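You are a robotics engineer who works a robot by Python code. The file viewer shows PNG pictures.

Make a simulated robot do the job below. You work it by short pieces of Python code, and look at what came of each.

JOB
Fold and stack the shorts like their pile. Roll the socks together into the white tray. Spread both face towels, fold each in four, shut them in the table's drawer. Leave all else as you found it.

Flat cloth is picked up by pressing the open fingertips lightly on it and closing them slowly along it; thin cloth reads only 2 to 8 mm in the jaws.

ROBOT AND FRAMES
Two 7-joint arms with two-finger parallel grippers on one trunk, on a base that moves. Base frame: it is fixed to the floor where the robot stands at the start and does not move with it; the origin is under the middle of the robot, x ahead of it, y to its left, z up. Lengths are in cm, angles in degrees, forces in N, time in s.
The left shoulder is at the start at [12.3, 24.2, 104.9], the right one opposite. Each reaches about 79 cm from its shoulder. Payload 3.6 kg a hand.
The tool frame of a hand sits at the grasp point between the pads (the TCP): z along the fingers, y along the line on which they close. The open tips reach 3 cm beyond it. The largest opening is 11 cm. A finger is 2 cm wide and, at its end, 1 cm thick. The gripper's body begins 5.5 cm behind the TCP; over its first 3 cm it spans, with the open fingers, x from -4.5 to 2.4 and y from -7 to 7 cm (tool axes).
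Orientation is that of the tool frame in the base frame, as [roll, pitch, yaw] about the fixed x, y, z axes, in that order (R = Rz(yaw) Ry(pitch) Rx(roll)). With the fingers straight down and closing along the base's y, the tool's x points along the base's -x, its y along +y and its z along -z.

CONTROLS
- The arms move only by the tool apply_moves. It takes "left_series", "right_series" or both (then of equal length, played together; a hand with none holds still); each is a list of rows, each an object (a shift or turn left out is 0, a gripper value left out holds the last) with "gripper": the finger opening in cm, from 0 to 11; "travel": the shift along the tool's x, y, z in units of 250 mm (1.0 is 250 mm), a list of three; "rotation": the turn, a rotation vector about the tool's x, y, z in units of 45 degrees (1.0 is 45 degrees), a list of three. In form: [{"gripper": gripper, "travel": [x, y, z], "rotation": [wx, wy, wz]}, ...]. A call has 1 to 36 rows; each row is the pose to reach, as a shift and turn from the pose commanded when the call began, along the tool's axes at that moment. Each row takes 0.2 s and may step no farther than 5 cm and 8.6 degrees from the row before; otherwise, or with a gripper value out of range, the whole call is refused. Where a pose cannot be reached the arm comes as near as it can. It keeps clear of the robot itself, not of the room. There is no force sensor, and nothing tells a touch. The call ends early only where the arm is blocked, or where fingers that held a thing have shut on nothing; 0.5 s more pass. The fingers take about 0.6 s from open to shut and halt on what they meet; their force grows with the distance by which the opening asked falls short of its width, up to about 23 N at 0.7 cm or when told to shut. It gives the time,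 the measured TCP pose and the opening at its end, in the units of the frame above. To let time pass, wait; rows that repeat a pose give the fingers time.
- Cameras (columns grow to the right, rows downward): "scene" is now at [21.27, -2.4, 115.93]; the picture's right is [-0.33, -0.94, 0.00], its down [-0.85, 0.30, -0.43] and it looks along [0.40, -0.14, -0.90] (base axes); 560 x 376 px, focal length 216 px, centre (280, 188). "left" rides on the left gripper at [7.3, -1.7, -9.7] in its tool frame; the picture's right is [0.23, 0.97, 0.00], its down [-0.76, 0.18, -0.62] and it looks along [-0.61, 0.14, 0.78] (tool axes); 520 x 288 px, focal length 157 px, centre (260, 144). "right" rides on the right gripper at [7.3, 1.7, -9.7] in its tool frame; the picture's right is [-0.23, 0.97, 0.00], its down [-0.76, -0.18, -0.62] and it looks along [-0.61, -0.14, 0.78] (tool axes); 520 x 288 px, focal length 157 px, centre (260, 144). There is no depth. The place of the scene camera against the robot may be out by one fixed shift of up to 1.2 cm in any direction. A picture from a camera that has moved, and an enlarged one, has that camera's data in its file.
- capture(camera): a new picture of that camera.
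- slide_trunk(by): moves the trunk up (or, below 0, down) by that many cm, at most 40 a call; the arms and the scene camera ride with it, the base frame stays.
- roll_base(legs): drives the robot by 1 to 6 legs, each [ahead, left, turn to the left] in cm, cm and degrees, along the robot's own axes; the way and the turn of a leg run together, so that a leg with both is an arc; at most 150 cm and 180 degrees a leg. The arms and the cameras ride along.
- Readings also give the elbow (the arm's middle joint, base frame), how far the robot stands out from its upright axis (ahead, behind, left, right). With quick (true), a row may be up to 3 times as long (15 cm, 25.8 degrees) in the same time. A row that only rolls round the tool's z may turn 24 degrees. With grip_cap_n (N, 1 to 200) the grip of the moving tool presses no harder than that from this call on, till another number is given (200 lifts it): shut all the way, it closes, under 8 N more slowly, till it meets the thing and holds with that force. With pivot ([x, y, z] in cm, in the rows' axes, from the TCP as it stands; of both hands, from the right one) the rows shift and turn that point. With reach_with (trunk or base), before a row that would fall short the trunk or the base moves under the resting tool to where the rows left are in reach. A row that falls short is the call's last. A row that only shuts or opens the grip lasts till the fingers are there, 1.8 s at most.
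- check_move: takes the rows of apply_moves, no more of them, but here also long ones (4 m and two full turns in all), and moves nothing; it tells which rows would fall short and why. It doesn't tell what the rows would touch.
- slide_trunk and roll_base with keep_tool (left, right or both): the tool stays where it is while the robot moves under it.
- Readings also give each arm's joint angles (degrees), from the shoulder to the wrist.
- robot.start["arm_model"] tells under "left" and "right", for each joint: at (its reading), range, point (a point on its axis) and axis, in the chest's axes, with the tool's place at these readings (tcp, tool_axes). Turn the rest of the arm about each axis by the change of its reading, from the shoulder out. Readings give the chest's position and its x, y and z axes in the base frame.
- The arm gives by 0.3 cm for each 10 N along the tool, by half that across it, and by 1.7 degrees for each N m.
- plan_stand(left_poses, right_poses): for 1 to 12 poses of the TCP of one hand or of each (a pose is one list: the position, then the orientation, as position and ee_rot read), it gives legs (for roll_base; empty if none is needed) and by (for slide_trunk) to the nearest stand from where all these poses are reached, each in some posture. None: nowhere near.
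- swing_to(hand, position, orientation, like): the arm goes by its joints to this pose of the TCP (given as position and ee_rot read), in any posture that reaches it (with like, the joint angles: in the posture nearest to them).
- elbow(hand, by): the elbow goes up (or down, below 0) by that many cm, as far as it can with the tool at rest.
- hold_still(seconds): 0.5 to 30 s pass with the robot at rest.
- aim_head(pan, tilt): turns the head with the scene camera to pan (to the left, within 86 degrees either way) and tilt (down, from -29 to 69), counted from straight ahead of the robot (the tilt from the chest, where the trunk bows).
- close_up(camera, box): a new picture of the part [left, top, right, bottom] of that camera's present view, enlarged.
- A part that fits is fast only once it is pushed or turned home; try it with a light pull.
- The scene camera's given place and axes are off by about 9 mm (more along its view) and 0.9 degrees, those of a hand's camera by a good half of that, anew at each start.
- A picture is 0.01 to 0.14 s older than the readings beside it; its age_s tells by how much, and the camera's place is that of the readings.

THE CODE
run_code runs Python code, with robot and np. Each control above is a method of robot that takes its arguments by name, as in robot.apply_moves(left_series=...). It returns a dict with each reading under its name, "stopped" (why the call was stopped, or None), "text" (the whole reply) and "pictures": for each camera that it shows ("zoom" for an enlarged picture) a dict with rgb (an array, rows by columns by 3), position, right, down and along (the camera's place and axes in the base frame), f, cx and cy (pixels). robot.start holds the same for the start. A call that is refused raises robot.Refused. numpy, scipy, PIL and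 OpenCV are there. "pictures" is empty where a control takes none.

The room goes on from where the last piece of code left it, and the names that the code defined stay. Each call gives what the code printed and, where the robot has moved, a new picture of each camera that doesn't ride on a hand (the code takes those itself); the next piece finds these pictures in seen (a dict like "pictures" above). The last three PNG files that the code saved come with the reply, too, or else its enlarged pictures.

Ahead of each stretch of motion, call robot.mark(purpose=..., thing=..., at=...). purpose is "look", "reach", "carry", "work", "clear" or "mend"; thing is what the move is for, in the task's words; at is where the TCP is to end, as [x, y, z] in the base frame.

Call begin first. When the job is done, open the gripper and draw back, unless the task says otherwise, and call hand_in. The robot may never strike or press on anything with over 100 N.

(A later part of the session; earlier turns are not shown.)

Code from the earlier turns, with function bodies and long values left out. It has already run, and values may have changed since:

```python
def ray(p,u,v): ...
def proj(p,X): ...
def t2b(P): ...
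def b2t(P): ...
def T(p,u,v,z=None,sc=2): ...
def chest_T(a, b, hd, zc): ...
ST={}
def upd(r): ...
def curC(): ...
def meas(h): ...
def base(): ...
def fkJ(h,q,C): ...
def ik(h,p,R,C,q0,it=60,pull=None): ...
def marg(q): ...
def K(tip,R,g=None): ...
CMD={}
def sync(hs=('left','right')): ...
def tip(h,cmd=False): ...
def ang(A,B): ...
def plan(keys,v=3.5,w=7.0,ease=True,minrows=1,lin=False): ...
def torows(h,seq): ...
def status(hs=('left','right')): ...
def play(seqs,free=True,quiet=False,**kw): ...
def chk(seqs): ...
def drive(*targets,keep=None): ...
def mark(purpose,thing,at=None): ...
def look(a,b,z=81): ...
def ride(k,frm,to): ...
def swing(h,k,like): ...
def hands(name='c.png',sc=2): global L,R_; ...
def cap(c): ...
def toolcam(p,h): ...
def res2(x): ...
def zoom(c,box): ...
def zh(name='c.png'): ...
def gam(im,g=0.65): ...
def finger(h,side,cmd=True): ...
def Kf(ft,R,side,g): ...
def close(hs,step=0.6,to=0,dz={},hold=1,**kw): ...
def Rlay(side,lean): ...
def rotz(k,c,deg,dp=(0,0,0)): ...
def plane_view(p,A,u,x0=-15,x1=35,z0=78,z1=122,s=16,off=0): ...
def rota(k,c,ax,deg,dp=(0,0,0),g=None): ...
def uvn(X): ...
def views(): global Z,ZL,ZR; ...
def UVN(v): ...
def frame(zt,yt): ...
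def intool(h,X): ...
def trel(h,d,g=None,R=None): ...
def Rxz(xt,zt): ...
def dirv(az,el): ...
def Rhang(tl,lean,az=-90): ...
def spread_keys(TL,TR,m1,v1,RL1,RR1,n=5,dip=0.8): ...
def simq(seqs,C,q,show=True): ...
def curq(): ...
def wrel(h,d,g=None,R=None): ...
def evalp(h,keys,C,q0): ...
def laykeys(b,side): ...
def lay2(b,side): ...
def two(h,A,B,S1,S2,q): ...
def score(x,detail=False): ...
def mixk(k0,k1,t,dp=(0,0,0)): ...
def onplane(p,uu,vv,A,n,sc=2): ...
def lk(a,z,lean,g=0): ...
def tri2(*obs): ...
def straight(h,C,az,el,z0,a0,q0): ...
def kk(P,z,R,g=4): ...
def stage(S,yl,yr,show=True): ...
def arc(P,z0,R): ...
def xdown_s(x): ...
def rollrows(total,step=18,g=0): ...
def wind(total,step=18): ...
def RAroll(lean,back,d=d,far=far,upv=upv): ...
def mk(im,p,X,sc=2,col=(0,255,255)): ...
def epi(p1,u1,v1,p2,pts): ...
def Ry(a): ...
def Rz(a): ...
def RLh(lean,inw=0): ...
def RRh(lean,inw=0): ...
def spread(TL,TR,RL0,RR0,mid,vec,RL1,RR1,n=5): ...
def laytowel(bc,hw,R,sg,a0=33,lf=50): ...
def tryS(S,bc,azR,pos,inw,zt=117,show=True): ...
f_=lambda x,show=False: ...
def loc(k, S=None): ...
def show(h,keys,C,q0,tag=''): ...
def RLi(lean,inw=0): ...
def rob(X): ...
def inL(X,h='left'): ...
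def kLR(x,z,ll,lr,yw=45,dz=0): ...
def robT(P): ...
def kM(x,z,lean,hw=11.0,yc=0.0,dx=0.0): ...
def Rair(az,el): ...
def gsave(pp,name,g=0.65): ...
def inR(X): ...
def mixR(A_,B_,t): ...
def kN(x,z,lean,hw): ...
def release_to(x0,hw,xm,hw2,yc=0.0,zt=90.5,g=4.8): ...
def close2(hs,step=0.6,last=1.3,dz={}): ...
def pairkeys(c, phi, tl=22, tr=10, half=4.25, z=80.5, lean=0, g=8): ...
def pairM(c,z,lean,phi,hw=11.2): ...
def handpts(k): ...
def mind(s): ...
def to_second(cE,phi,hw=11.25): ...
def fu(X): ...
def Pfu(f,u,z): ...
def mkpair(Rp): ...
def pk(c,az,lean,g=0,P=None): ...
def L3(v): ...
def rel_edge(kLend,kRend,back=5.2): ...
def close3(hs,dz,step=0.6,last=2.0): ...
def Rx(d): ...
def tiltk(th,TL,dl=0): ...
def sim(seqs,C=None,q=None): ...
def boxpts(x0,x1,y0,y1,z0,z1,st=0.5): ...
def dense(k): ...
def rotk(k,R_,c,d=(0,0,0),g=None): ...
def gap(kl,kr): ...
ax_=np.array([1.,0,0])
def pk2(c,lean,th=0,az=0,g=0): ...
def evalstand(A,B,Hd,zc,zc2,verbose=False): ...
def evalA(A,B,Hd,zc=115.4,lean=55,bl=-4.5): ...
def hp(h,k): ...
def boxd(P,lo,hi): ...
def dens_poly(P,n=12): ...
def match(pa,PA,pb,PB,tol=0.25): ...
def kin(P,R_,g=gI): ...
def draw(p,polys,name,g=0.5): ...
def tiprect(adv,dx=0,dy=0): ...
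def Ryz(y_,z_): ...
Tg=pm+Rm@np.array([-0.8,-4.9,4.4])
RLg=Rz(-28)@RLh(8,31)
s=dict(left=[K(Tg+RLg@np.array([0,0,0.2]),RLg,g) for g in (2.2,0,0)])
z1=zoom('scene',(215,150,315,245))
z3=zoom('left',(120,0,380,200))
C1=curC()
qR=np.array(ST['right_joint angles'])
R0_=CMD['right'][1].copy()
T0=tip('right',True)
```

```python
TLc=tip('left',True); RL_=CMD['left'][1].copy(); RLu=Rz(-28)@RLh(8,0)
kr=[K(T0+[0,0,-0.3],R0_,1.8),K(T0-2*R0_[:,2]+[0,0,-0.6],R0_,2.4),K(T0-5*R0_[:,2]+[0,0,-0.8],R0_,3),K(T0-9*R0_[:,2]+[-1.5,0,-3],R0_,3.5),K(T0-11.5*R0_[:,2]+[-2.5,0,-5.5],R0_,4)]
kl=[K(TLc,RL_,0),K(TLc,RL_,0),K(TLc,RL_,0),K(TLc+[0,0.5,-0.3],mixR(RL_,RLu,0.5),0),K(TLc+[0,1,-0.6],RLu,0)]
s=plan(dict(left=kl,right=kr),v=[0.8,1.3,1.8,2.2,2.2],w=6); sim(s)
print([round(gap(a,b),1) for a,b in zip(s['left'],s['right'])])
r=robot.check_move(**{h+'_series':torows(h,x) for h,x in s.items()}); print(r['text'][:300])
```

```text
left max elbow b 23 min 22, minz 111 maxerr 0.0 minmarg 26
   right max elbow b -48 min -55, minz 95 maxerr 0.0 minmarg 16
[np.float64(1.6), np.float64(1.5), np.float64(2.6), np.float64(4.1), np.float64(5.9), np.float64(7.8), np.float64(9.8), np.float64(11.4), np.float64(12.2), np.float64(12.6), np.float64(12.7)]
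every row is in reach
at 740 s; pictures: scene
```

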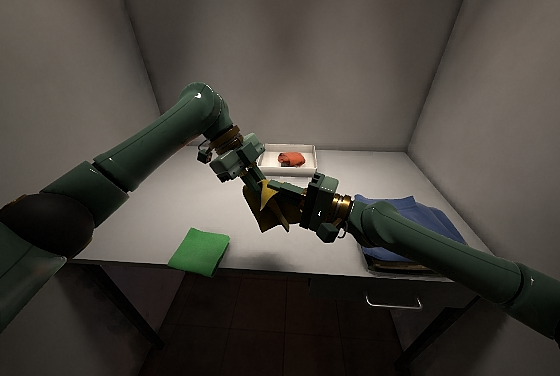

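```python
s['right']=[K(T0+[0,0,-0.1],R0_,1.8),K(T0+[0,0,-0.2],R0_,2.2)]+[(x[0],x[1],max(2.2,x[2])) for x in s['right']]
s['left']=[kl[0],kl[0]]+s['left']
mark('clear','yellow face towel',kr[-1][0]); play(s,free=False)
z1=zoom('scene',(225,165,315,255)); gsave(z1,'z1.png',0.4)
z2=zoom('right',(130,0,370,180)); gsave(z2,'z2.png',0.6)
z3=zoom('left',(120,0,380,200)); gsave(z3,'z3.png',0.8)
```

```text
rows 13 t 742.7
  left tip [ 30.38  -0.62 100.06] d [-0.02 -0.01  0.04] dR0.1 w 1.12 elb [ 10.  22. 115.] q [98, 16, -74, 77, 122, -121, -21]
  right tip [ 22.53 -13.8   98.82] d [-0.06 -0.05  0.02] dR0.2 w 4.08 elb [ -6. -54.  94.] q [32, 46, -40, 114, 142, -25, 12]
at 743 s; pictures: scene, z1.png, z2.png, z3.png
```

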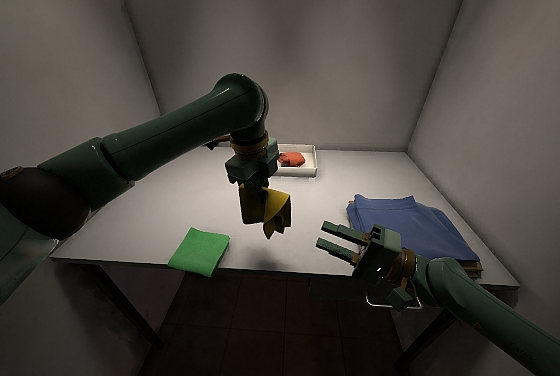

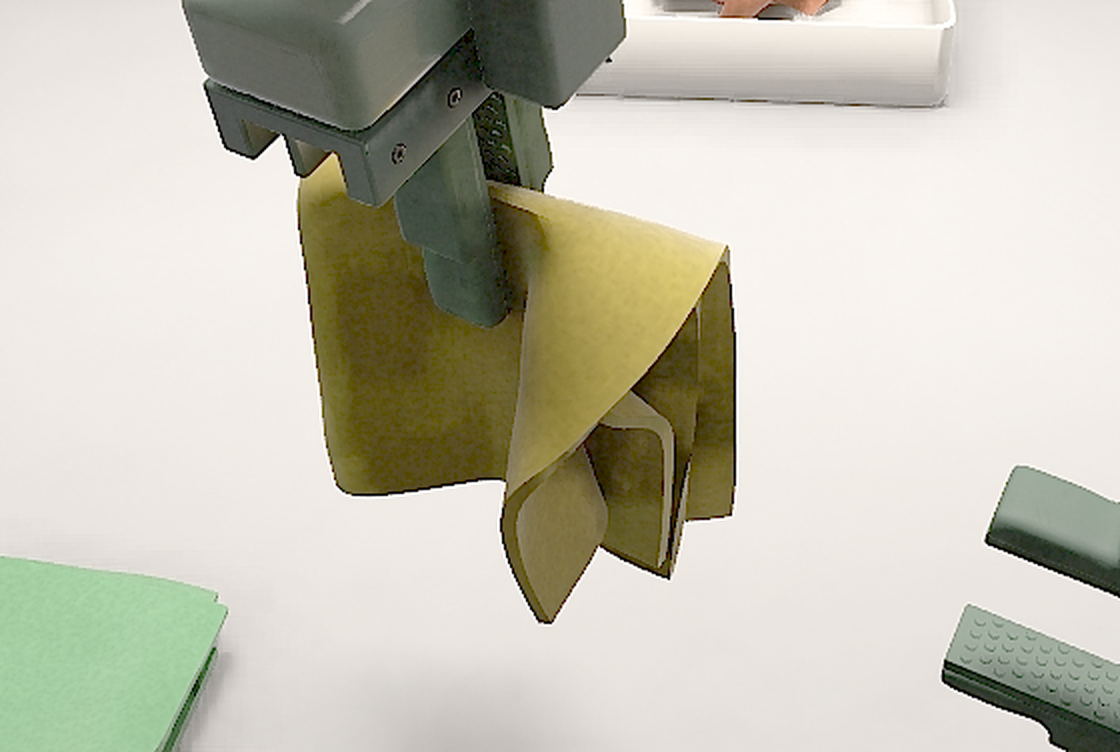

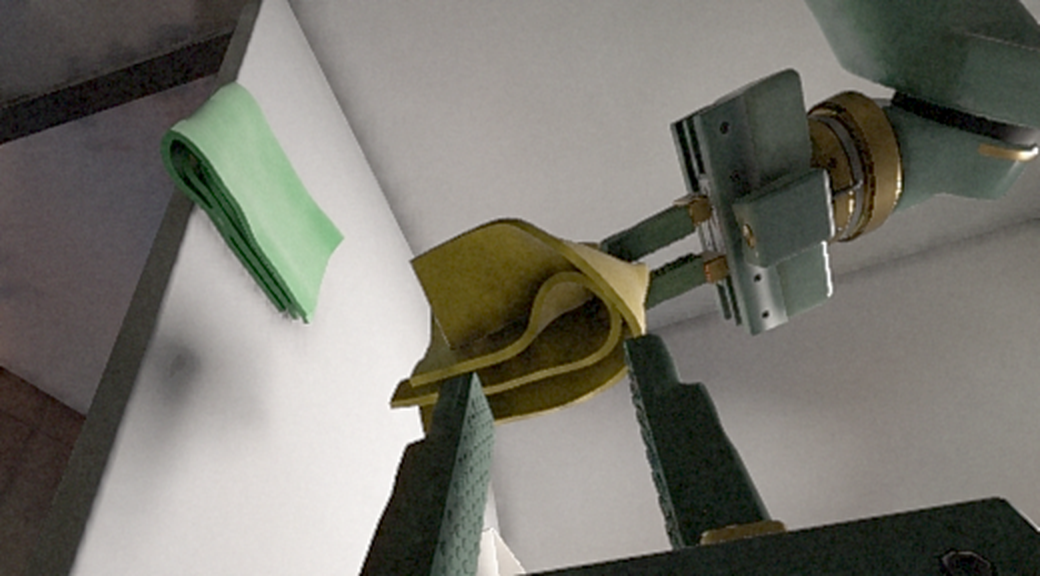

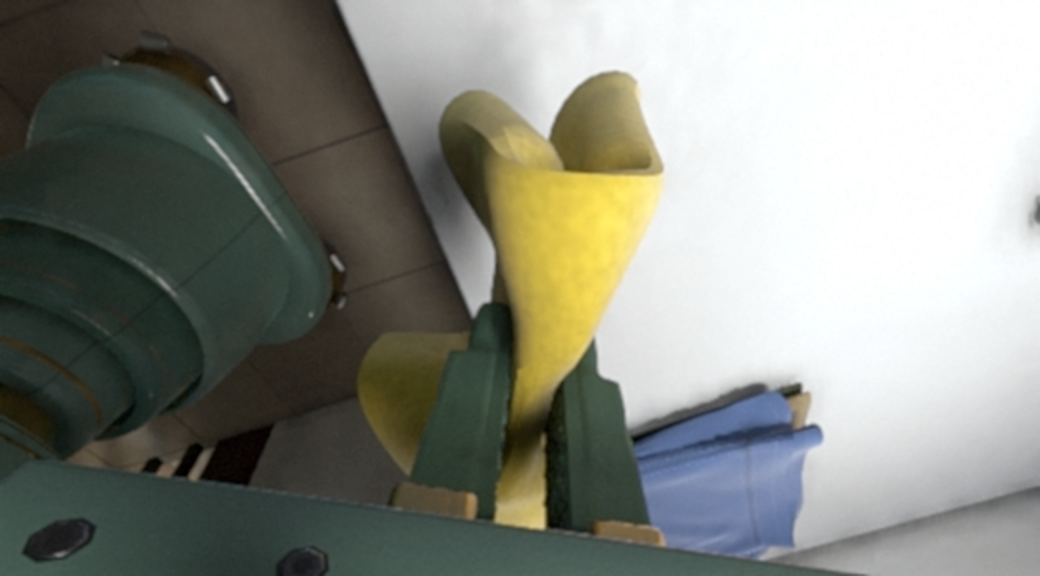

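```python
for nm,a_,b_ in (('outer near',(547,623),(413,260)),('inner near',(662,567),(411,382)),('inner far',(672,578),(391,405)),('outer far',(735,516),(425,432)),('outer apex',(727,247),(641,333)),('flare',(503,515),(503,220))):
    A=tri2((z1,)+a_,(z2,)+b_); print(nm,A[1],inL(A[0]).round(1))
for nm,a_,b_ in (('near crease end',(343,490),(465,93)),('O near',(303,175),(497,165))):
    A=tri2((z1,)+a_,(z3,)+b_); print(nm,A[1],inL(A[0]).round(1))
z4=zoom('right',(200,55,300,145)); gsave(z4,'z4.png',0.5)
```

```text
outer near [0.02 0.02] [-5.6 -5.   8. ]
inner near [0.03 0.03] [-6.1 -0.5 10.6]
inner far [0.04 0.04] [-6.   0.1 12.1]
outer far [0.23 0.23] [-7.   1.9 10.9]
outer apex [0.5 0.5] [-7.1  1.8 -0.1]
flare [0.06 0.06] [-4.8 -4.9  3.9]
near crease end [0.57 0.57] [ 4.4 -3.1 11. ]
O near [0.54 0.54] [ 4.7 -1.1 -0.2]
at 743 s; pictures: z4.png
```

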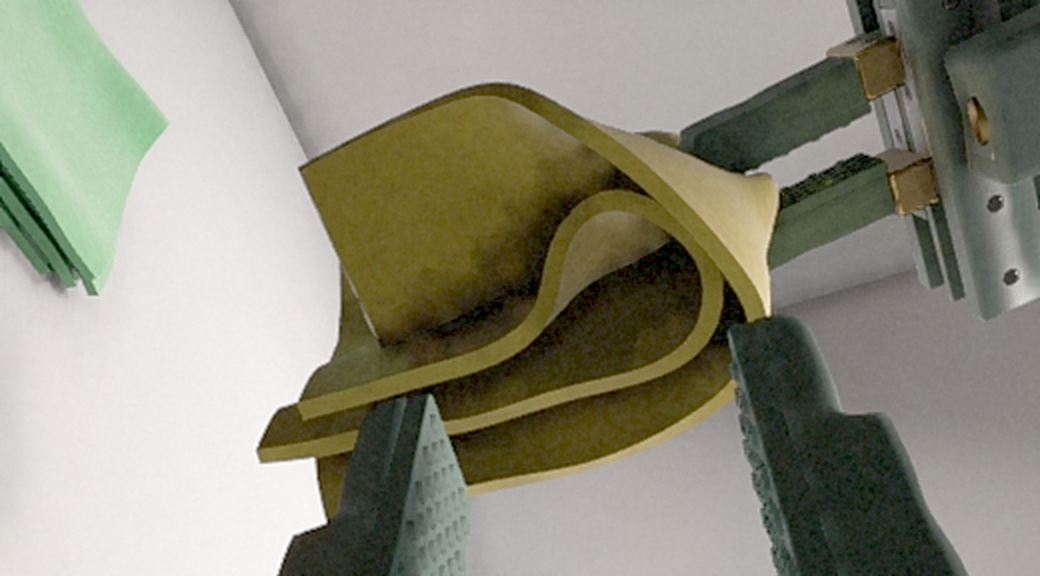

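```python
RHd=RLh(70); kpreH=K((17.8,-36.5,74.9),RHd,4.0)
qR=np.array(ST['right_joint angles']); C1=curC()
qt,e,pts=ik('right',kpreH[0],kpreH[1],C1,[-12,28,-15,108,115,32,-20],it=120,pull=[-12,28,-15,108,115,32,-20]); print(qt.round(0),e,pts[3].round(0))
for t in np.linspace(0,1,9):
    q=qR+(qt-qR)*t; p_,R_,pts,J=fkJ('right',q,C1); P=hp('right',(p_,R_,4.0))
    print(round(t,2),(p_+3*R_[:,2]).round(0),'elb',pts[3].round(0),'table %.1f pile %.1f handle %.1f'%(boxd(P,(25.5,-66,67),(95,60,80.2)),boxd(P,(28,-59,80),(57,-26,87.5)),boxd(P,(21.6,-44,72.3),(26,-29,73.7))))
```

```text
[-18.  32. -17. 118. 120.  37. -23.] 1.5045642360515288e-08 [-27. -50.  90.]
0.0 [ 22. -14.  99.] elb [ -6. -54.  95.] table 10.8 pile 5.9 handle 16.6
0.12 [ 24. -15.  97.] elb [ -8. -54.  93.] table 8.7 pile 5.0 handle 14.3
0.25 [ 25. -17.  94.] elb [-10. -53.  92.] table 6.4 pile 4.9 handle 12.0
0.38 [ 25. -19.  92.] elb [-13. -53.  91.] table 4.8 pile 5.8 handle 9.8
0.5 [ 25. -22.  88.] elb [-15. -52.  90.] table 4.6 pile 4.2 handle 7.2
0.62 [ 25. -25.  85.] elb [-18. -52.  89.] table 1.5 pile 2.7 handle 5.6
0.75 [ 23. -29.  82.] elb [-21. -51.  89.] table 2.4 pile 3.9 handle 4.3
0.88 [ 21. -32.  78.] elb [-24. -51.  90.] table 3.7 pile 6.0 handle 1.7
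1.0 [ 18. -36.  75.] elb [-27. -50.  90.] table 6.5 pile 9.2 handle 4.4
at 743 s; pictures: none, as the robot has not moved
```

```python
R0_=CMD['right'][1].copy()
path=[K((17,-20,93),mixR(R0_,RHd,0.35),4),K((15,-31,82),mixR(R0_,RHd,0.8),4),kpreH,K((23.9,-36.5,72.4),RHd,4),K((11,-36.5,72.4),RHd,4),K((-2,-36.5,72.4),RHd,4)]
for tq in ([20,30,-25,114,135,-35,-10],[10,15,-10,114,125,-45,-20],[5,5,0,114,120,-50,-25]):
    q,e,pts=ik('right',CMD['right'][0],R0_,C1,qR,it=150,pull=tq); print('start',q.round(0),pts[3].round(0))
    show('right',path,C1,q)
```

```text
start [ 31.  44. -38. 114. 139. -26.  15.] [ -6. -54.  94.]
    right 0 err0.0 marg9 elb [-13. -60.  99.] b[-60,-57] [ 14.  62. -46. 135. 121.  20.   6.]
    right 1 err0.0 marg9 elb [-19. -60.  97.] b[-61,-60] [ -7.  59. -42. 131. 108.  54.  -6.]
    right 2 err0.0 marg17 elb [-19. -57.  94.] b[-59,-57] [ -4.  51. -41. 118. 110.  60.  -8.]
    right 3 err0.0 marg32 elb [-16. -55.  92.] b[-56,-55] [  6.  45. -43. 105. 116.  52.  -6.]
    right 4 err0.0 marg27 elb [-23. -57.  95.] b[-57,-56] [-15.  50. -42. 117.  95.  63.   0.]
    right 5 err0.0 marg25 elb [-30. -58.  98.] b[-58,-57] [-34.  51. -45. 119.  69.  75.   8.]
start [ 25.  38. -28. 114. 126. -34.  28.] [ -8. -52.  91.]
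    right 0 err0.0 marg9 elb [-10. -61. 101.] b[-61,-55] [ 28.  66. -62. 135. 110.  28.  16.]
    right 1 err0.0 marg9 elb [-14. -61. 100.] b[-62,-61] [ 11.  65. -64. 131. 103.  66.  -2.]
    right 2 err0.0 marg17 elb [-14. -59.  97.] b[-61,-59] [ 12.  58. -63. 118. 108.  72.  -3.]
    right 3 err0.0 marg32 elb [-11. -57.  95.] b[-58,-57] [ 20.  52. -62. 105. 114.  63.   1.]
    right 4 err0.0 marg27 elb [-17. -59.  96.] b[-59,-58] [  3.  58. -65. 117.  94.  78.   2.]
    right 5 err0.0 marg25 elb [-23. -59.  98.] b[-60,-59] [-15.  58. -70. 119.  69.  93.   2.]
start [ 21.  30. -19. 114. 118. -45.  38.] [ -9. -48.  89.]
    right 0 err0.0 marg9 elb [-22. -51.  89.] b[-52,-51] [ -9.  33. -12. 135.  65. -24.  69.]
    right 1 err0.0 marg9 elb [-34. -38.  89.] b[-48,-38] [-28.   6.   4. 131.  41. -24.  70.]
    right 2 err0.0 marg17 elb [-31. -32.  87.] b[-36,-32] [-20.  -6.  11. 118.  32. -22.  68.]
    right 3 err0.0 marg17 elb [-25. -32.  85.] b[-32,-32] [ -8.  -5.  11. 105.  30. -21.  67.]
    right 4 err0.0 marg18 elb [-37. -35.  90.] b[-35,-33] [-32.  -1.   6. 117.  32.  -6.  64.]
    right 5 err0.0 marg12 elb [-44. -40.  99.] b[-40,-36] [-54.   7.  -1. 119.  27.  21.  60.]
at 743 s; pictures: none, as the robot has not moved
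```

```python
mark('reach','drawer handle',K((23.9,-36.5,72.4),RHd)[0])
r=upd(robot.elbow(hand='right',by=-5.5)); print(r['stopped']); status(['right']); sync(['right'])
R0_=CMD['right'][1].copy()
path=[K((19.5,-21,92),mixR(R0_,RHd,0.38),4),K((17,-31,82),mixR(R0_,RHd,0.82),4),kpreH]
s=plan(dict(right=path),v=3,w=8); sim(s); chk(s)
print([(round(boxd(hp('right',k),(25.5,-66,67),(95,60,80.2)),1),round(boxd(hp('right',k),(21.6,-44,72.3),(26,-29,73.7)),1)) for k in s['right']])
```

```text
None
  right tip [ 22.58 -13.74  98.81] d [-0.01  0.01  0.01] dR0.2 w 4.08 elb [ -9. -49.  89.] q [21, 32, -21, 114, 120, -42, 36]
   right max elbow b -33 min -53, minz 87 maxerr 0.0 minmarg 11
every row is in reach
[(np.float64(10.4), np.float64(16.1)), (np.float64(9.9), np.float64(15.4)), (np.float64(9.8), np.float64(14.3)), (np.float64(10.4), np.float64(13.3)), (np.float64(9.5), np.float64(12.7)), (np.float64(8.8), np.float64(12.6)), (np.float64(8.5), np.float64(10.7)), (np.float64(8.7), np.float64(8.9)), (np.float64(8.8), np.float64(7.5)), (np.float64(7.9), np.float64(6.2)), (np.float64(7.1), np.float64(5.3)), (np.float64(6.7), np.float64(4.7)), (np.float64(6.5), np.float64(4.4))]
at 744 s; pictures: scene
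```

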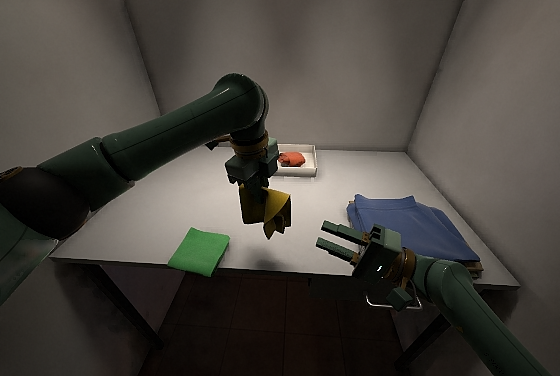

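```python
play(s)
zs=zoom('scene',(340,265,460,345)); gsave(zs,'z1.png',0.45)
pr=cap('right'); gsave(pr,'z2.png',0.6)
```

```text
rows 13 t 749.0
  right tip [ 17.73 -36.55  74.97] d [-0.07 -0.05  0.06] dR0.2 w 4.08 elb [-31. -33.  87.] q [-21, -4, 10, 118, 27, -21, 73]
at 749 s; pictures: scene, z1.png, z2.png
```

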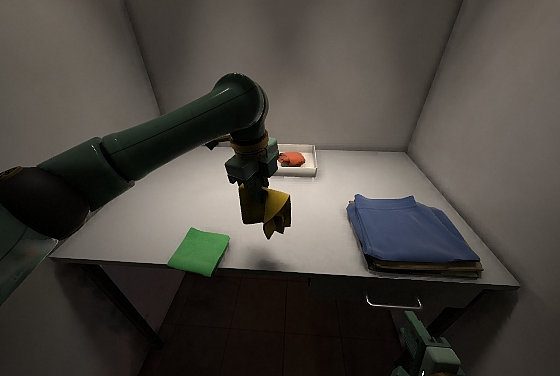

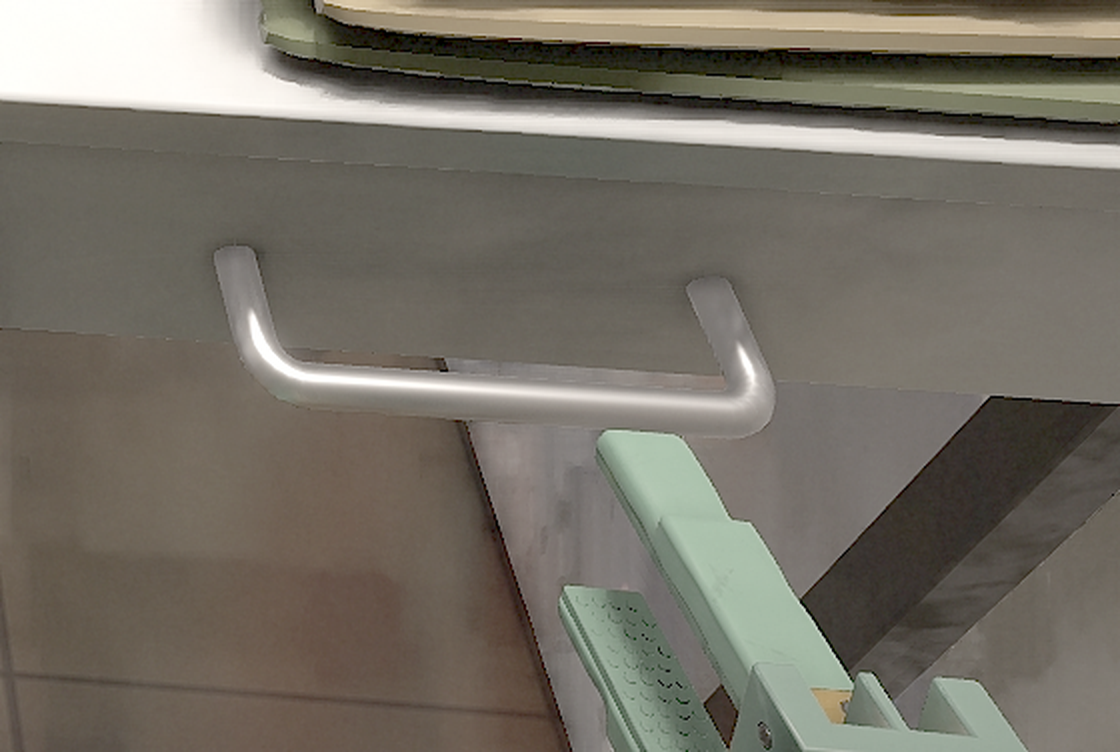

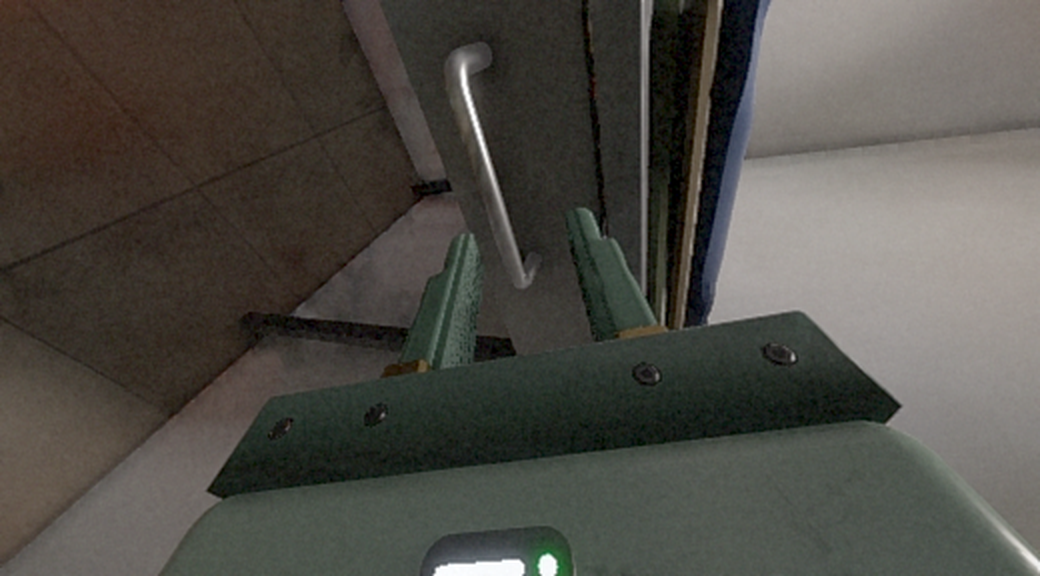

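```python
zr=zoom('right',(200,10,320,160)); gsave(zr,'z2.png',0.55)
def plane_of(p,uv1,uv2):
    o,d1=ray(p,uv1[0]/2,uv1[1]/2); o,d2=ray(p,uv2[0]/2,uv2[1]/2); O=b2t(o); n=np.cross(b2t(o+d1)-O,b2t(o+d2)-O); return O,n/np.linalg.norm(n)
O1,n1=plane_of(zs,(320,386),(700,413)); O2,n2=plane_of(pr,(461,100),(516,262))
u=np.cross(n1,n2); u/=np.linalg.norm(u); print('bar dir',u.round(3))
for b_ in (-32,-36.5,-41):
    X=np.linalg.solve(np.array([n1,n2,[0,1,0]]),[n1@O1,n2@O2,b_]); print('bar',X.round(2),inR(X))
print('post L',tri2((zs,234,256),(pr,480,55)),'post R',tri2((zs,709,288),(pr,534,261)))
print('finger tip check (scene px of upper fingertip)',proj(zs,t2b(meas('right')[0]+meas('right')[1]@np.array([0,3.0,3])))*2,'seen at ~ (642,436)')
print('edge',[T(pr,645,v,80.2).round(1) for v in (20,150,280)])
```

```text
bar dir [-0.02 -1.    0.05]
bar [ 22.85 -32.    71.2 ] [ 4.56 -1.79  9.09]
bar [ 22.75 -36.5   71.44] [ 0.06 -1.61  8.93]
bar [ 22.66 -41.    71.68] [-4.44 -1.43  8.76]
post L (array([ 26.48, -29.87,  71.23]), array([0.23, 0.23])) post R (array([ 26.71, -44.1 ,  71.17]), array([0.05, 0.05]))
finger tip check (scene px of upper fingertip) [627.84 440.64] seen at ~ (642,436)
edge [array([ 13.8, -29.7,  80.2]), array([ 14.6, -32. ,  80.2]), array([ 16.1, -37.2,  80.2])]
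at 749 s; pictures: z2.png
```

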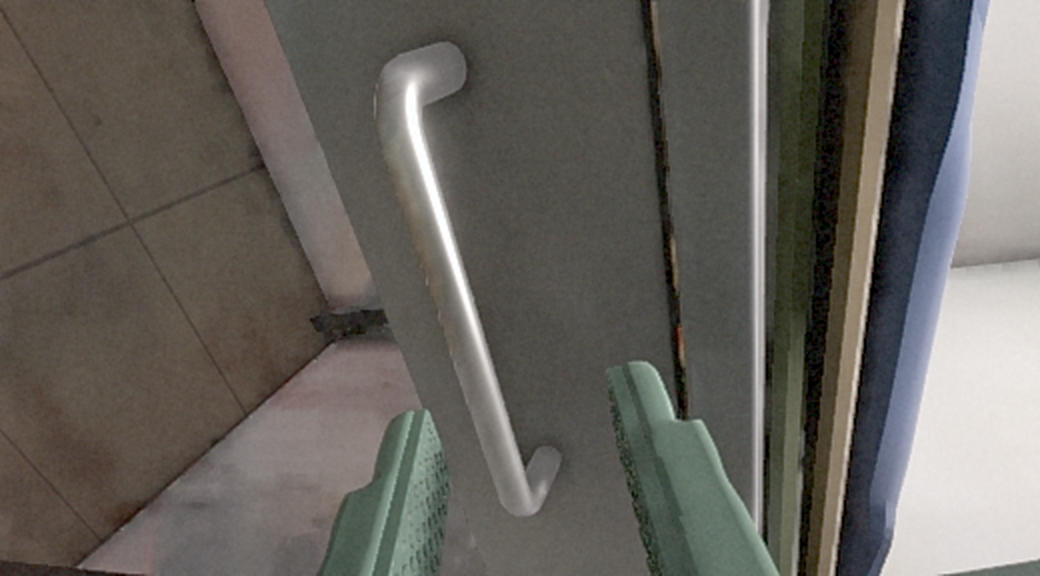

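```python
O2,n2=plane_of(zr,(413,170),(505,460))
X=np.linalg.solve(np.array([n1,n2,[0,1,0]]),[n1@O1,n2@O2,-36.9]); print(X.round(2))
BAR=np.array([X[0],-36.9,X[2]]); dH=RHd[:,2]
kH=K(BAR+1.9*dH,RHd,3.6)
s=plan(dict(right=[K(BAR-1.5*dH,RHd,3.8),kH]),v=[1.8,1.2],w=5)
mark('reach','drawer handle',kH[0]); play(s)
zs=zoom('scene',(340,265,460,345)); gsave(zs,'z1.png',0.45)
zr=zoom('right',(190,20,330,170)); gsave(zr,'z2.png',0.55)
```

```text
[ 22.83 -36.9   71.3 ]
rows 8 t 750.9
  right tip [ 24.62 -36.95  70.65] d [ 0.01 -0.05  0.01] dR0.3 w 3.77 elb [-24. -34.  84.] q [-7, -2, 9, 101, 27, -17, 71]
at 751 s; pictures: scene, z1.png, z2.png
```

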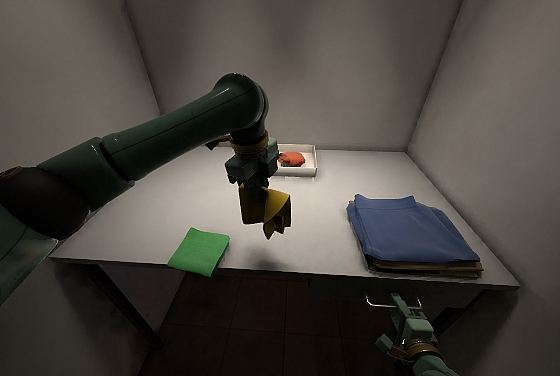

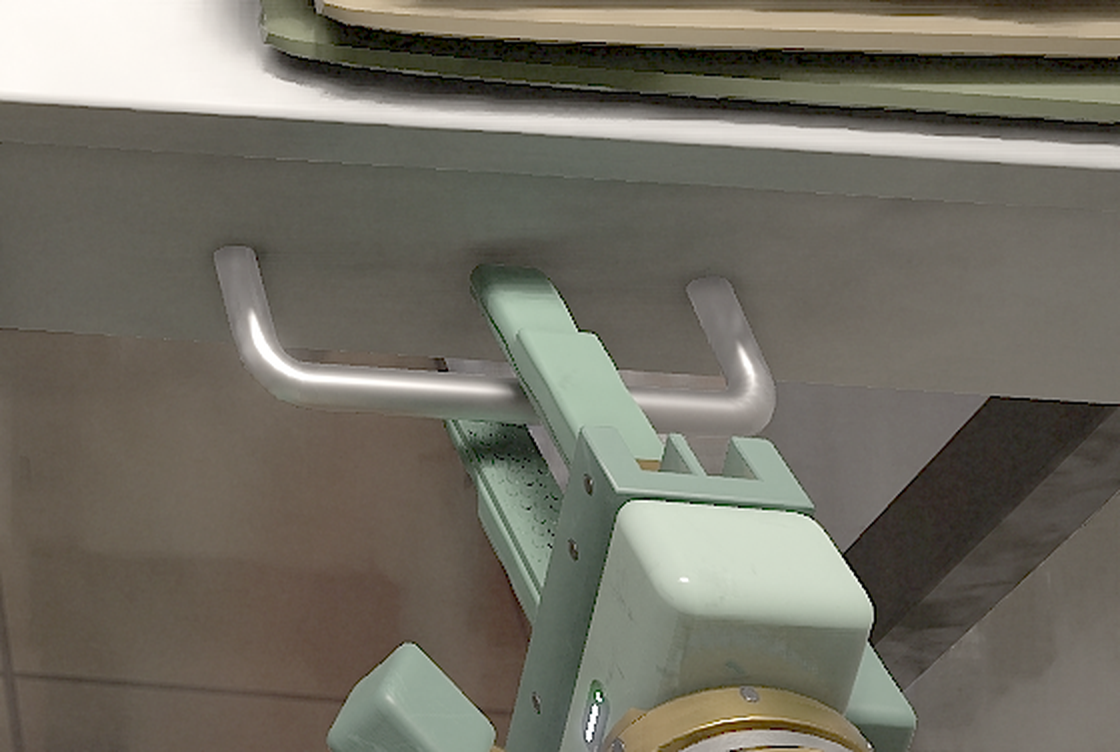

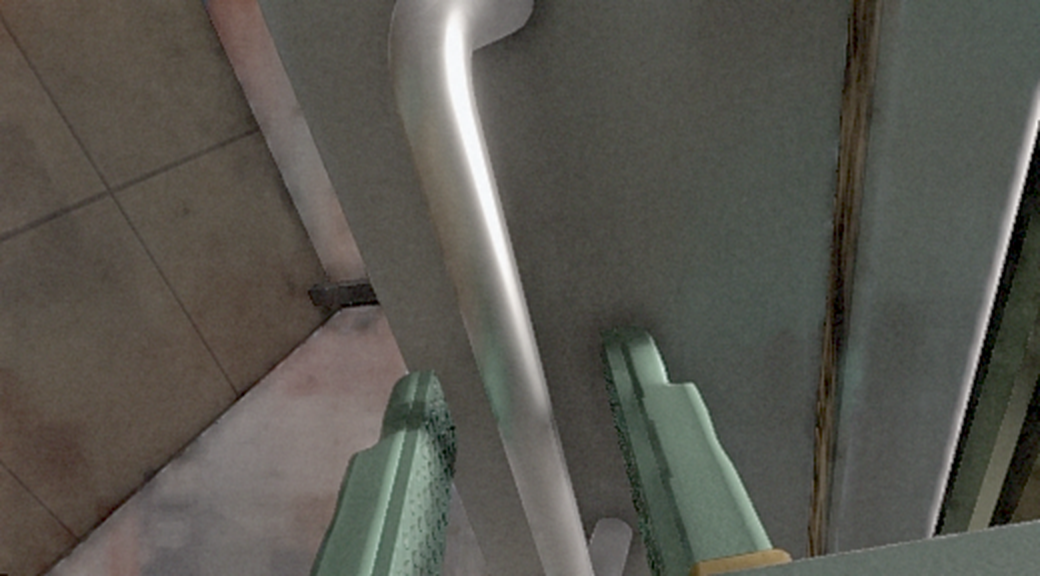

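```python
mark('work','drawer',kH[0]+[-14,0,0])
s=dict(right=[(kH[0],RHd,2.2),(kH[0],RHd,0),(kH[0],RHd,0)])
play(s,free=False)
print('w',ST['right_opening'] if 'right_opening' in ST else '')
s=dict(right=[(kH[0]+np.array([-x,0,0]),RHd,0) for x in (0.5,1.4,2.8,4.6,6.6,8.6,10.6,12.3,13.4,14)])
play(s,free=False)
zs=zoom('scene',(300,250,520,376)); gsave(zs,'z1.png',0.45)
zr=zoom('right',(150,0,400,200)); gsave(zr,'z2.png',0.55)
```

```text
rows 3 t 751.8
  right tip [ 24.6  -36.95  70.68] d [-0.02 -0.05  0.04] dR0.3 w 1.19 elb [-24. -34.  84.] q [-7, -2, 9, 101, 27, -17, 71]
w 
rows 10 t 754.1
  right tip [ 10.95 -36.98  70.66] d [ 0.33 -0.08  0.01] dR0.5 w 1.19 elb [-36. -36.  90.] q [-32, 2, 5, 114, 28, -2, 67]
at 754 s; pictures: scene, z1.png, z2.png
```

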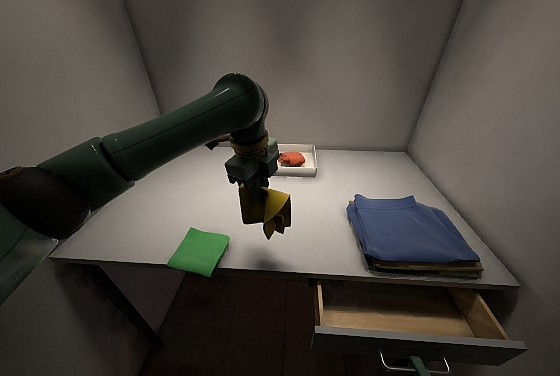

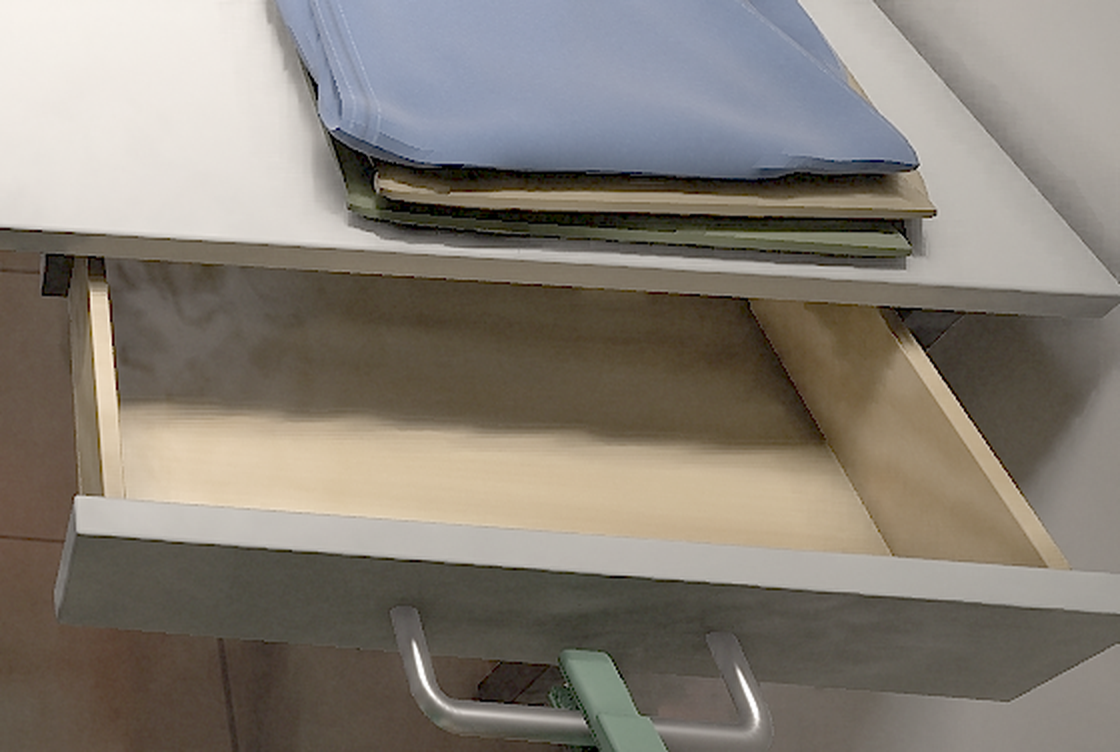

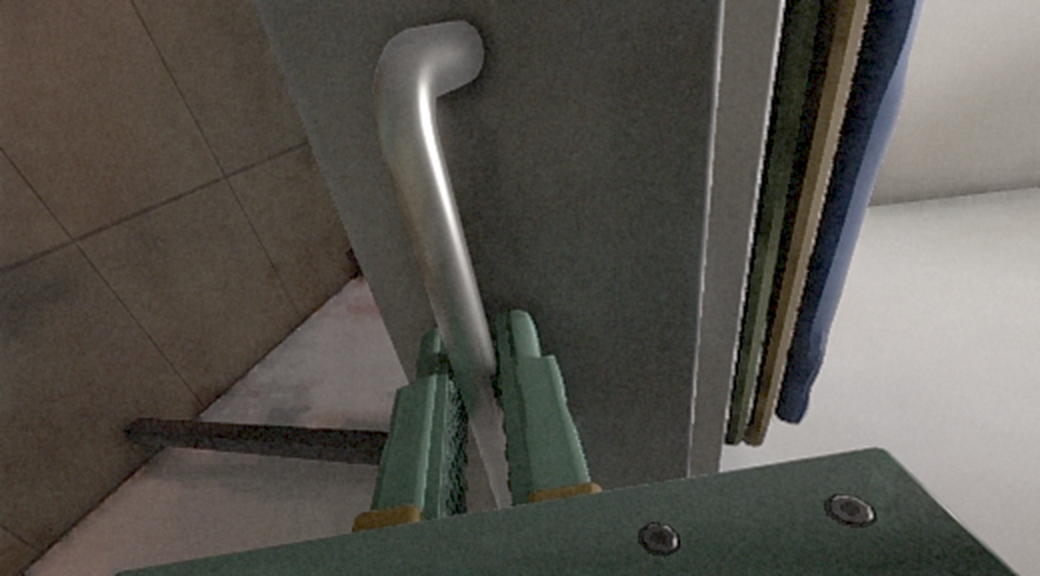

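```python
s=dict(right=[(kH[0]+np.array([-x,0,0]),RHd,0) for x in (14.7,16,17.8,19.6,21.3,22.7,23.7,24.3)])
r=robot.check_move(right_series=torows('right',s['right'])); print(r['text'][:300]); sim(s)
if 'every row is in reach' in r['text']:
    mark('work','drawer',kH[0]+[-24.3,0,0]); play(s,free=False)
    upd(robot.aim_head(pan=-22,tilt=50)); print(ST['stands out'])
    ps=cap('scene'); gsave(ps,'z1.png',0.5)
```

```text
every row is in reach
   right max elbow b -37 min -39, minz 91 maxerr 0.0 minmarg 17
rows 8 t 756.1
  right tip [  0.67 -37.04  70.63] d [ 0.35 -0.15 -0.02] dR0.5 w 1.19 elb [-42. -39.  96.] q [-48, 7, 1, 115, 24, 17, 64]
[63.0, 31.0, 38.0, 33.0]
at 757 s; pictures: scene, z1.png
```

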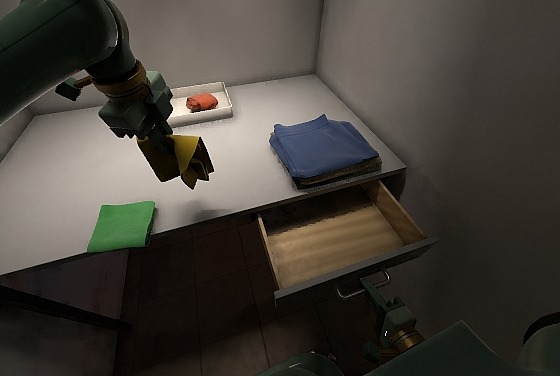

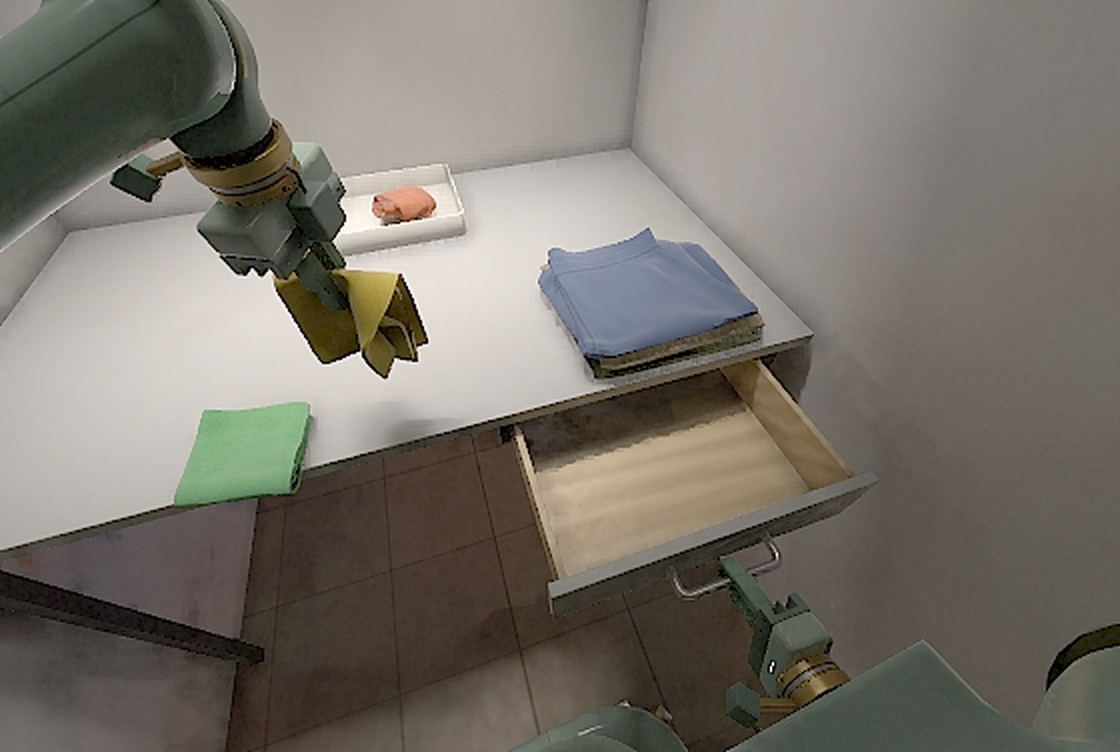

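```python
zd=zoom('scene',(245,165,450,320)); gsave(zd,'z1.png',0.6)
zr=cap('right'); gsave(zr,'z2.png',0.6)
```

```text
at 757 s; pictures: z1.png, z2.png
```

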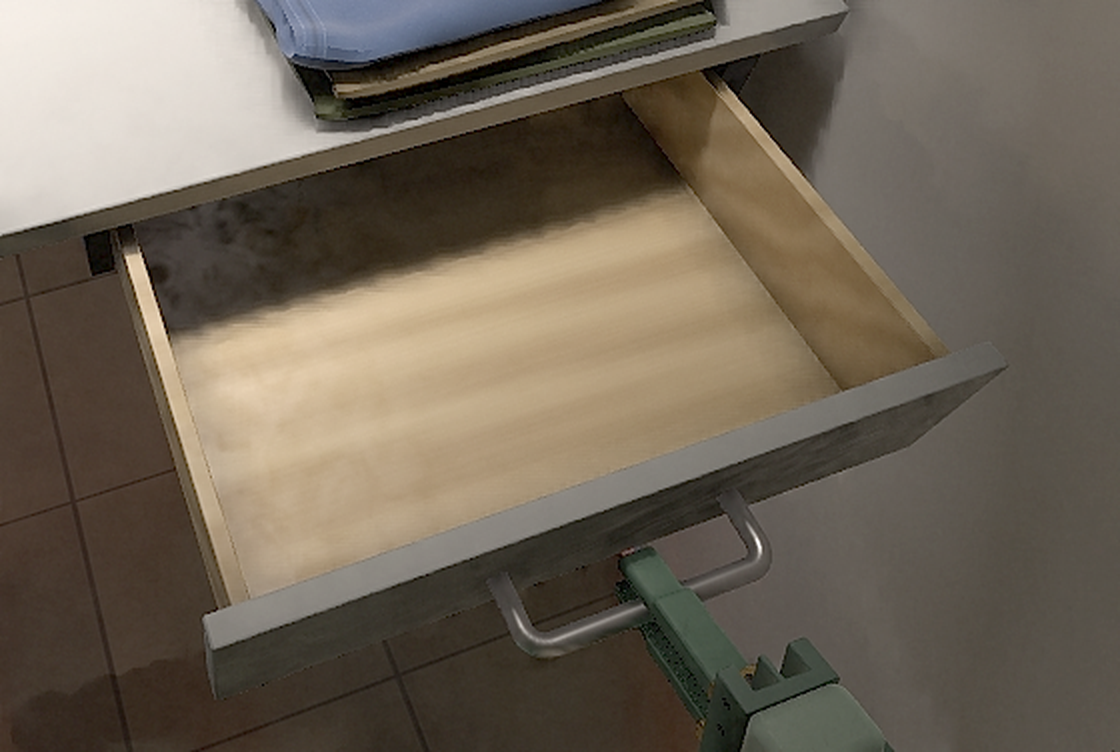

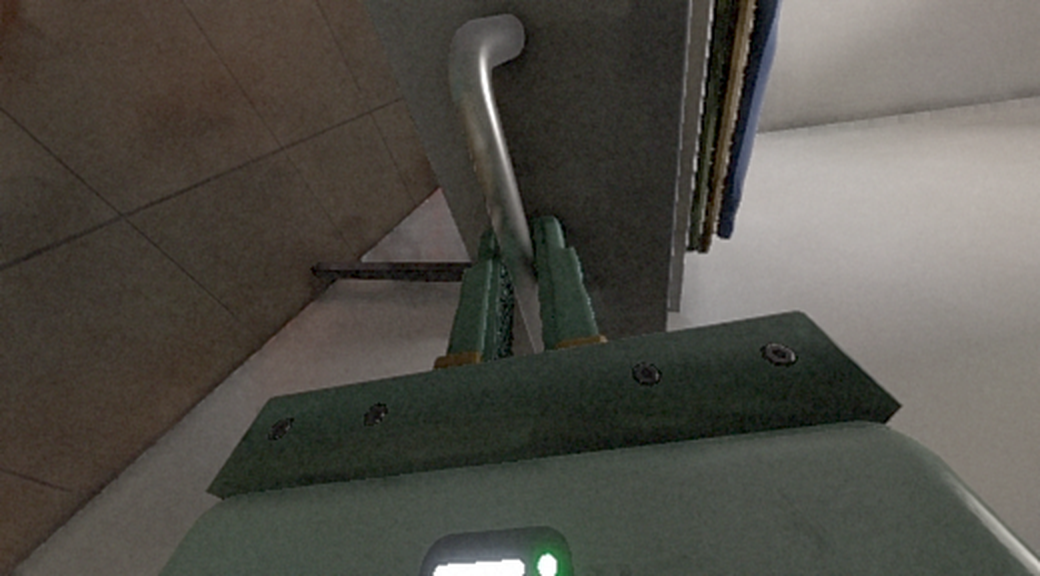

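```python
aF=26.5-23.95
print('posts',[onplane(zd,u,v,(aF,0,0),ax_).round(1) for u,v in ((497,578),(731,497))], 'at z71.3',[T(zd,u,v,71.3).round(1) for u,v in ((497,578),(731,497))])
for nm,uv in (('front TL',(212,648)),('front BL',(217,697)),('front TR',(1006,364)),('front BR',(906,447))): print(nm,onplane(zd,uv[0],uv[1],(aF,0,0),ax_).round(1))
for z in (75,76.3):
    print(z,'panel inner top',T(zd,204,616,z).round(1),T(zd,989,343,z).round(1),'L wall inner',T(zd,131,232,z).round(1),T(zd,247,598,z).round(1),'R wall inner',T(zd,705,73,z).round(1),T(zd,935,355,z).round(1))
for b_ in (-57,-57.5,-58): print('R floor line at b',b_,[onplane(zd,u,v,(0,b_,0),np.array([0,1.,0])).round(1) for u,v in ((624,95),(842,388))])
print('table edge top',[T(zd,u,v,80.2).round(1) for u,v in ((0,236),(420,125),(845,10))],'underside',[onplane(zd,u,v,(25.5,0,0),ax_).round(1) for u,v in ((0,256),(620,92))])
```

```text
posts [array([  2.6, -30. ,  71.9]), array([  2.6, -44.3,  71.4])] at z71.3 [array([  2.7, -30.2,  71.3]), array([  2.6, -44.3,  71.3])]
front TL [  2.6 -14.8  77.8]
front BL [  2.6 -14.8  67.5]
front TR [  2.6 -57.4  79.2]
front BR [  2.6 -57.6  68.4]
75 panel inner top [  4.6 -14.9  75. ] [  4.9 -61.3  75. ] L wall inner [ 27.  -16.9  75. ] [  4.8 -17.1  75. ] R wall inner [ 27.5 -57.9  75. ] [  5.2 -57.8  75. ]
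76.3 panel inner top [  4.3 -14.9  76.3] [  4.5 -60.1  76.3] L wall inner [ 26.1 -16.8  76.3] [  4.4 -17.   76.3] R wall inner [ 26.6 -56.8  76.3] [  4.8 -56.7  76.3]
R floor line at b -57 [array([ 32.6, -57. ,  67.5]), array([  7. , -57. ,  67.6])]
R floor line at b -57.5 [array([ 33. , -57.5,  66.8]), array([  7.2, -57.5,  66.9])]
R floor line at b -58 [array([ 33.5, -58. ,  66.1]), array([  7.4, -58. ,  66.2])]
table edge top [array([25.5, -9.5, 80.2]), array([ 25.6, -34.9,  80.2]), array([ 26. , -65.5,  80.2])] underside [array([25.5, -9.2, 78.3]), array([ 25.5, -49. ,  78.4])]
at 757 s; pictures: none, as the robot has not moved
```

```python
ZF=67.1
qL=np.array(ST['left_joint angles']); qR=np.array(ST['right_joint angles']); print(qL.round(0),qR.round(0)); C1=curC(); S1=tuple(base())
def RD(lean,az=-90): return Rz(az)@RLh(lean)
aD=13.0
Ykeys=[K((20,-20,93),RD(15,-55)),K((aD,-45,88),RD(25)),K((aD,-53.5,78.3),RD(40)),K((aD,-48,73.5),RD(45)),K((aD,-44.5,69.8),RD(48))]
Gpick=[K((aD,-38,80),RD(45)),K((14,-12,90),RD(55,-50)),K((16,16,84.5),RD(70,-10)),K((25,15.5,81),RD(70,-10))]
Gkeys=[K((24,12,93),RD(35,-20)),K((16,-15,92),RD(20,-60)),K((aD,-39,78.5),RD(28)),K((aD,-29.5,70),RD(31))]
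kHo=(kH[0]+np.array([-24,0,0]),RHd)
def evalB(A,B,Hd,zc=115.4,verbose=False):
    C=chest_T(A,B,Hd,zc); out=[]
    q=qL
    for n,ks in (('layY',Ykeys),('pickG',Gpick),('layG',Gkeys)):
        e=evalp('left',ks,C,q); q=e['q']; out.append((n,e))
    q=qR
    for t in np.linspace(0,1,7)[1:]:
        Ct=chest_T(*(np.array(S1)+(np.array((A,B,Hd))-S1)*t),115.4+(zc-115.4)*t); q,e_,pts=ik('right',kHo[0],RHd,Ct,q,it=30)
    e=evalp('right',[kHo,(kH[0],RHd)],C,q); out.append(('shut',e))
    print((A,B,Hd,zc),' '.join('%s:%.0f/%.0f'%(n,e['err'],e['marg']) for n,e in out),'| R elb',pts[3].round(0),'m%.0f'%marg(q),'bmin %.0f'%e['bmin'],'Lz %.0f'%min(e['zmin'] for n,e in out[:3]))
    if verbose:
        for n,e in out:
            for x in e['o'][::max(1,len(e['o'])//5)]+[e['o'][-1]]: print('   ',n,x[0].round(0),'%.1f'%x[1],'elb',x[2].round(0))
for A in (-24,-28):
    for B,Hd in ((-14,-25),(-18,-15),(-18,-25),(-22,-5),(-22,-15),(-26,0),(-26,-8)):
        evalB(A,B,Hd)
```

```text
[  98.   17.  -74.   77.  122. -121.  -21.] [-48.   7.   1. 115.  24.  17.  64.]
(-24, -14, -25, 115.4) layY:0/13 pickG:10/2 layG:16/1 shut:0/13 | R elb [-46. -37.  91.] m30 bmin -37 Lz 90
(-24, -18, -15, 115.4) layY:0/13 pickG:6/2 layG:17/1 shut:0/8 | R elb [-45. -39.  93.] m25 bmin -39 Lz 90
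(-24, -18, -25, 115.4) layY:0/8 pickG:8/1 layG:13/1 shut:0/7 | R elb [-46. -38.  91.] m31 bmin -38 Lz 90
(-24, -22, -5, 115.4) layY:0/8 pickG:6/5 layG:20/1 shut:0/2 | R elb [-42. -42.  96.] m18 bmin -42 Lz 89
(-24, -22, -15, 115.4) layY:0/13 pickG:7/4 layG:13/1 shut:0/2 | R elb [-44. -40.  94.] m22 bmin -40 Lz 89
(-24, -26, 0, 115.4) layY:0/10 pickG:3/2 layG:0/8 shut:0/3 | R elb [-41. -43.  97.] m12 bmin -45 Lz 87
(-24, -26, -8, 115.4) layY:0/16 pickG:4/2 layG:14/1 shut:0/1 | R elb [-42. -42.  96.] m15 bmin -42 Lz 89
(-28, -14, -25, 115.4) layY:0/19 pickG:7/4 layG:13/1 shut:0/10 | R elb [-47. -36.  89.] m32 bmin -36 Lz 91
(-28, -18, -15, 115.4) layY:0/12 pickG:4/2 layG:20/3 shut:0/6 | R elb [-46. -38.  91.] m24 bmin -38 Lz 90
(-28, -18, -25, 115.4) layY:0/15 pickG:8/3 layG:14/1 shut:0/4 | R elb [-47. -37.  89.] m26 bmin -37 Lz 90
(-28, -22, -5, 115.4) layY:0/6 pickG:2/2 layG:0/12 shut:0/2 | R elb [-44. -40.  94.] m16 bmin -40 Lz 88
(-28, -22, -15, 115.4) layY:0/20 pickG:5/3 layG:14/1 shut:0/1 | R elb [-45. -39.  92.] m18 bmin -39 Lz 90
(-28, -26, 0, 115.4) layY:0/8 pickG:0/3 layG:0/16 shut:0/3 | R elb [-43. -42.  95.] m9 bmin -45 Lz 89
(-28, -26, -8, 115.4) layY:0/18 pickG:2/1 layG:14/1 shut:0/1 | R elb [-44. -41.  94.] m11 bmin -41 Lz 89
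at 757 s; pictures: none, as the robot has not moved
```

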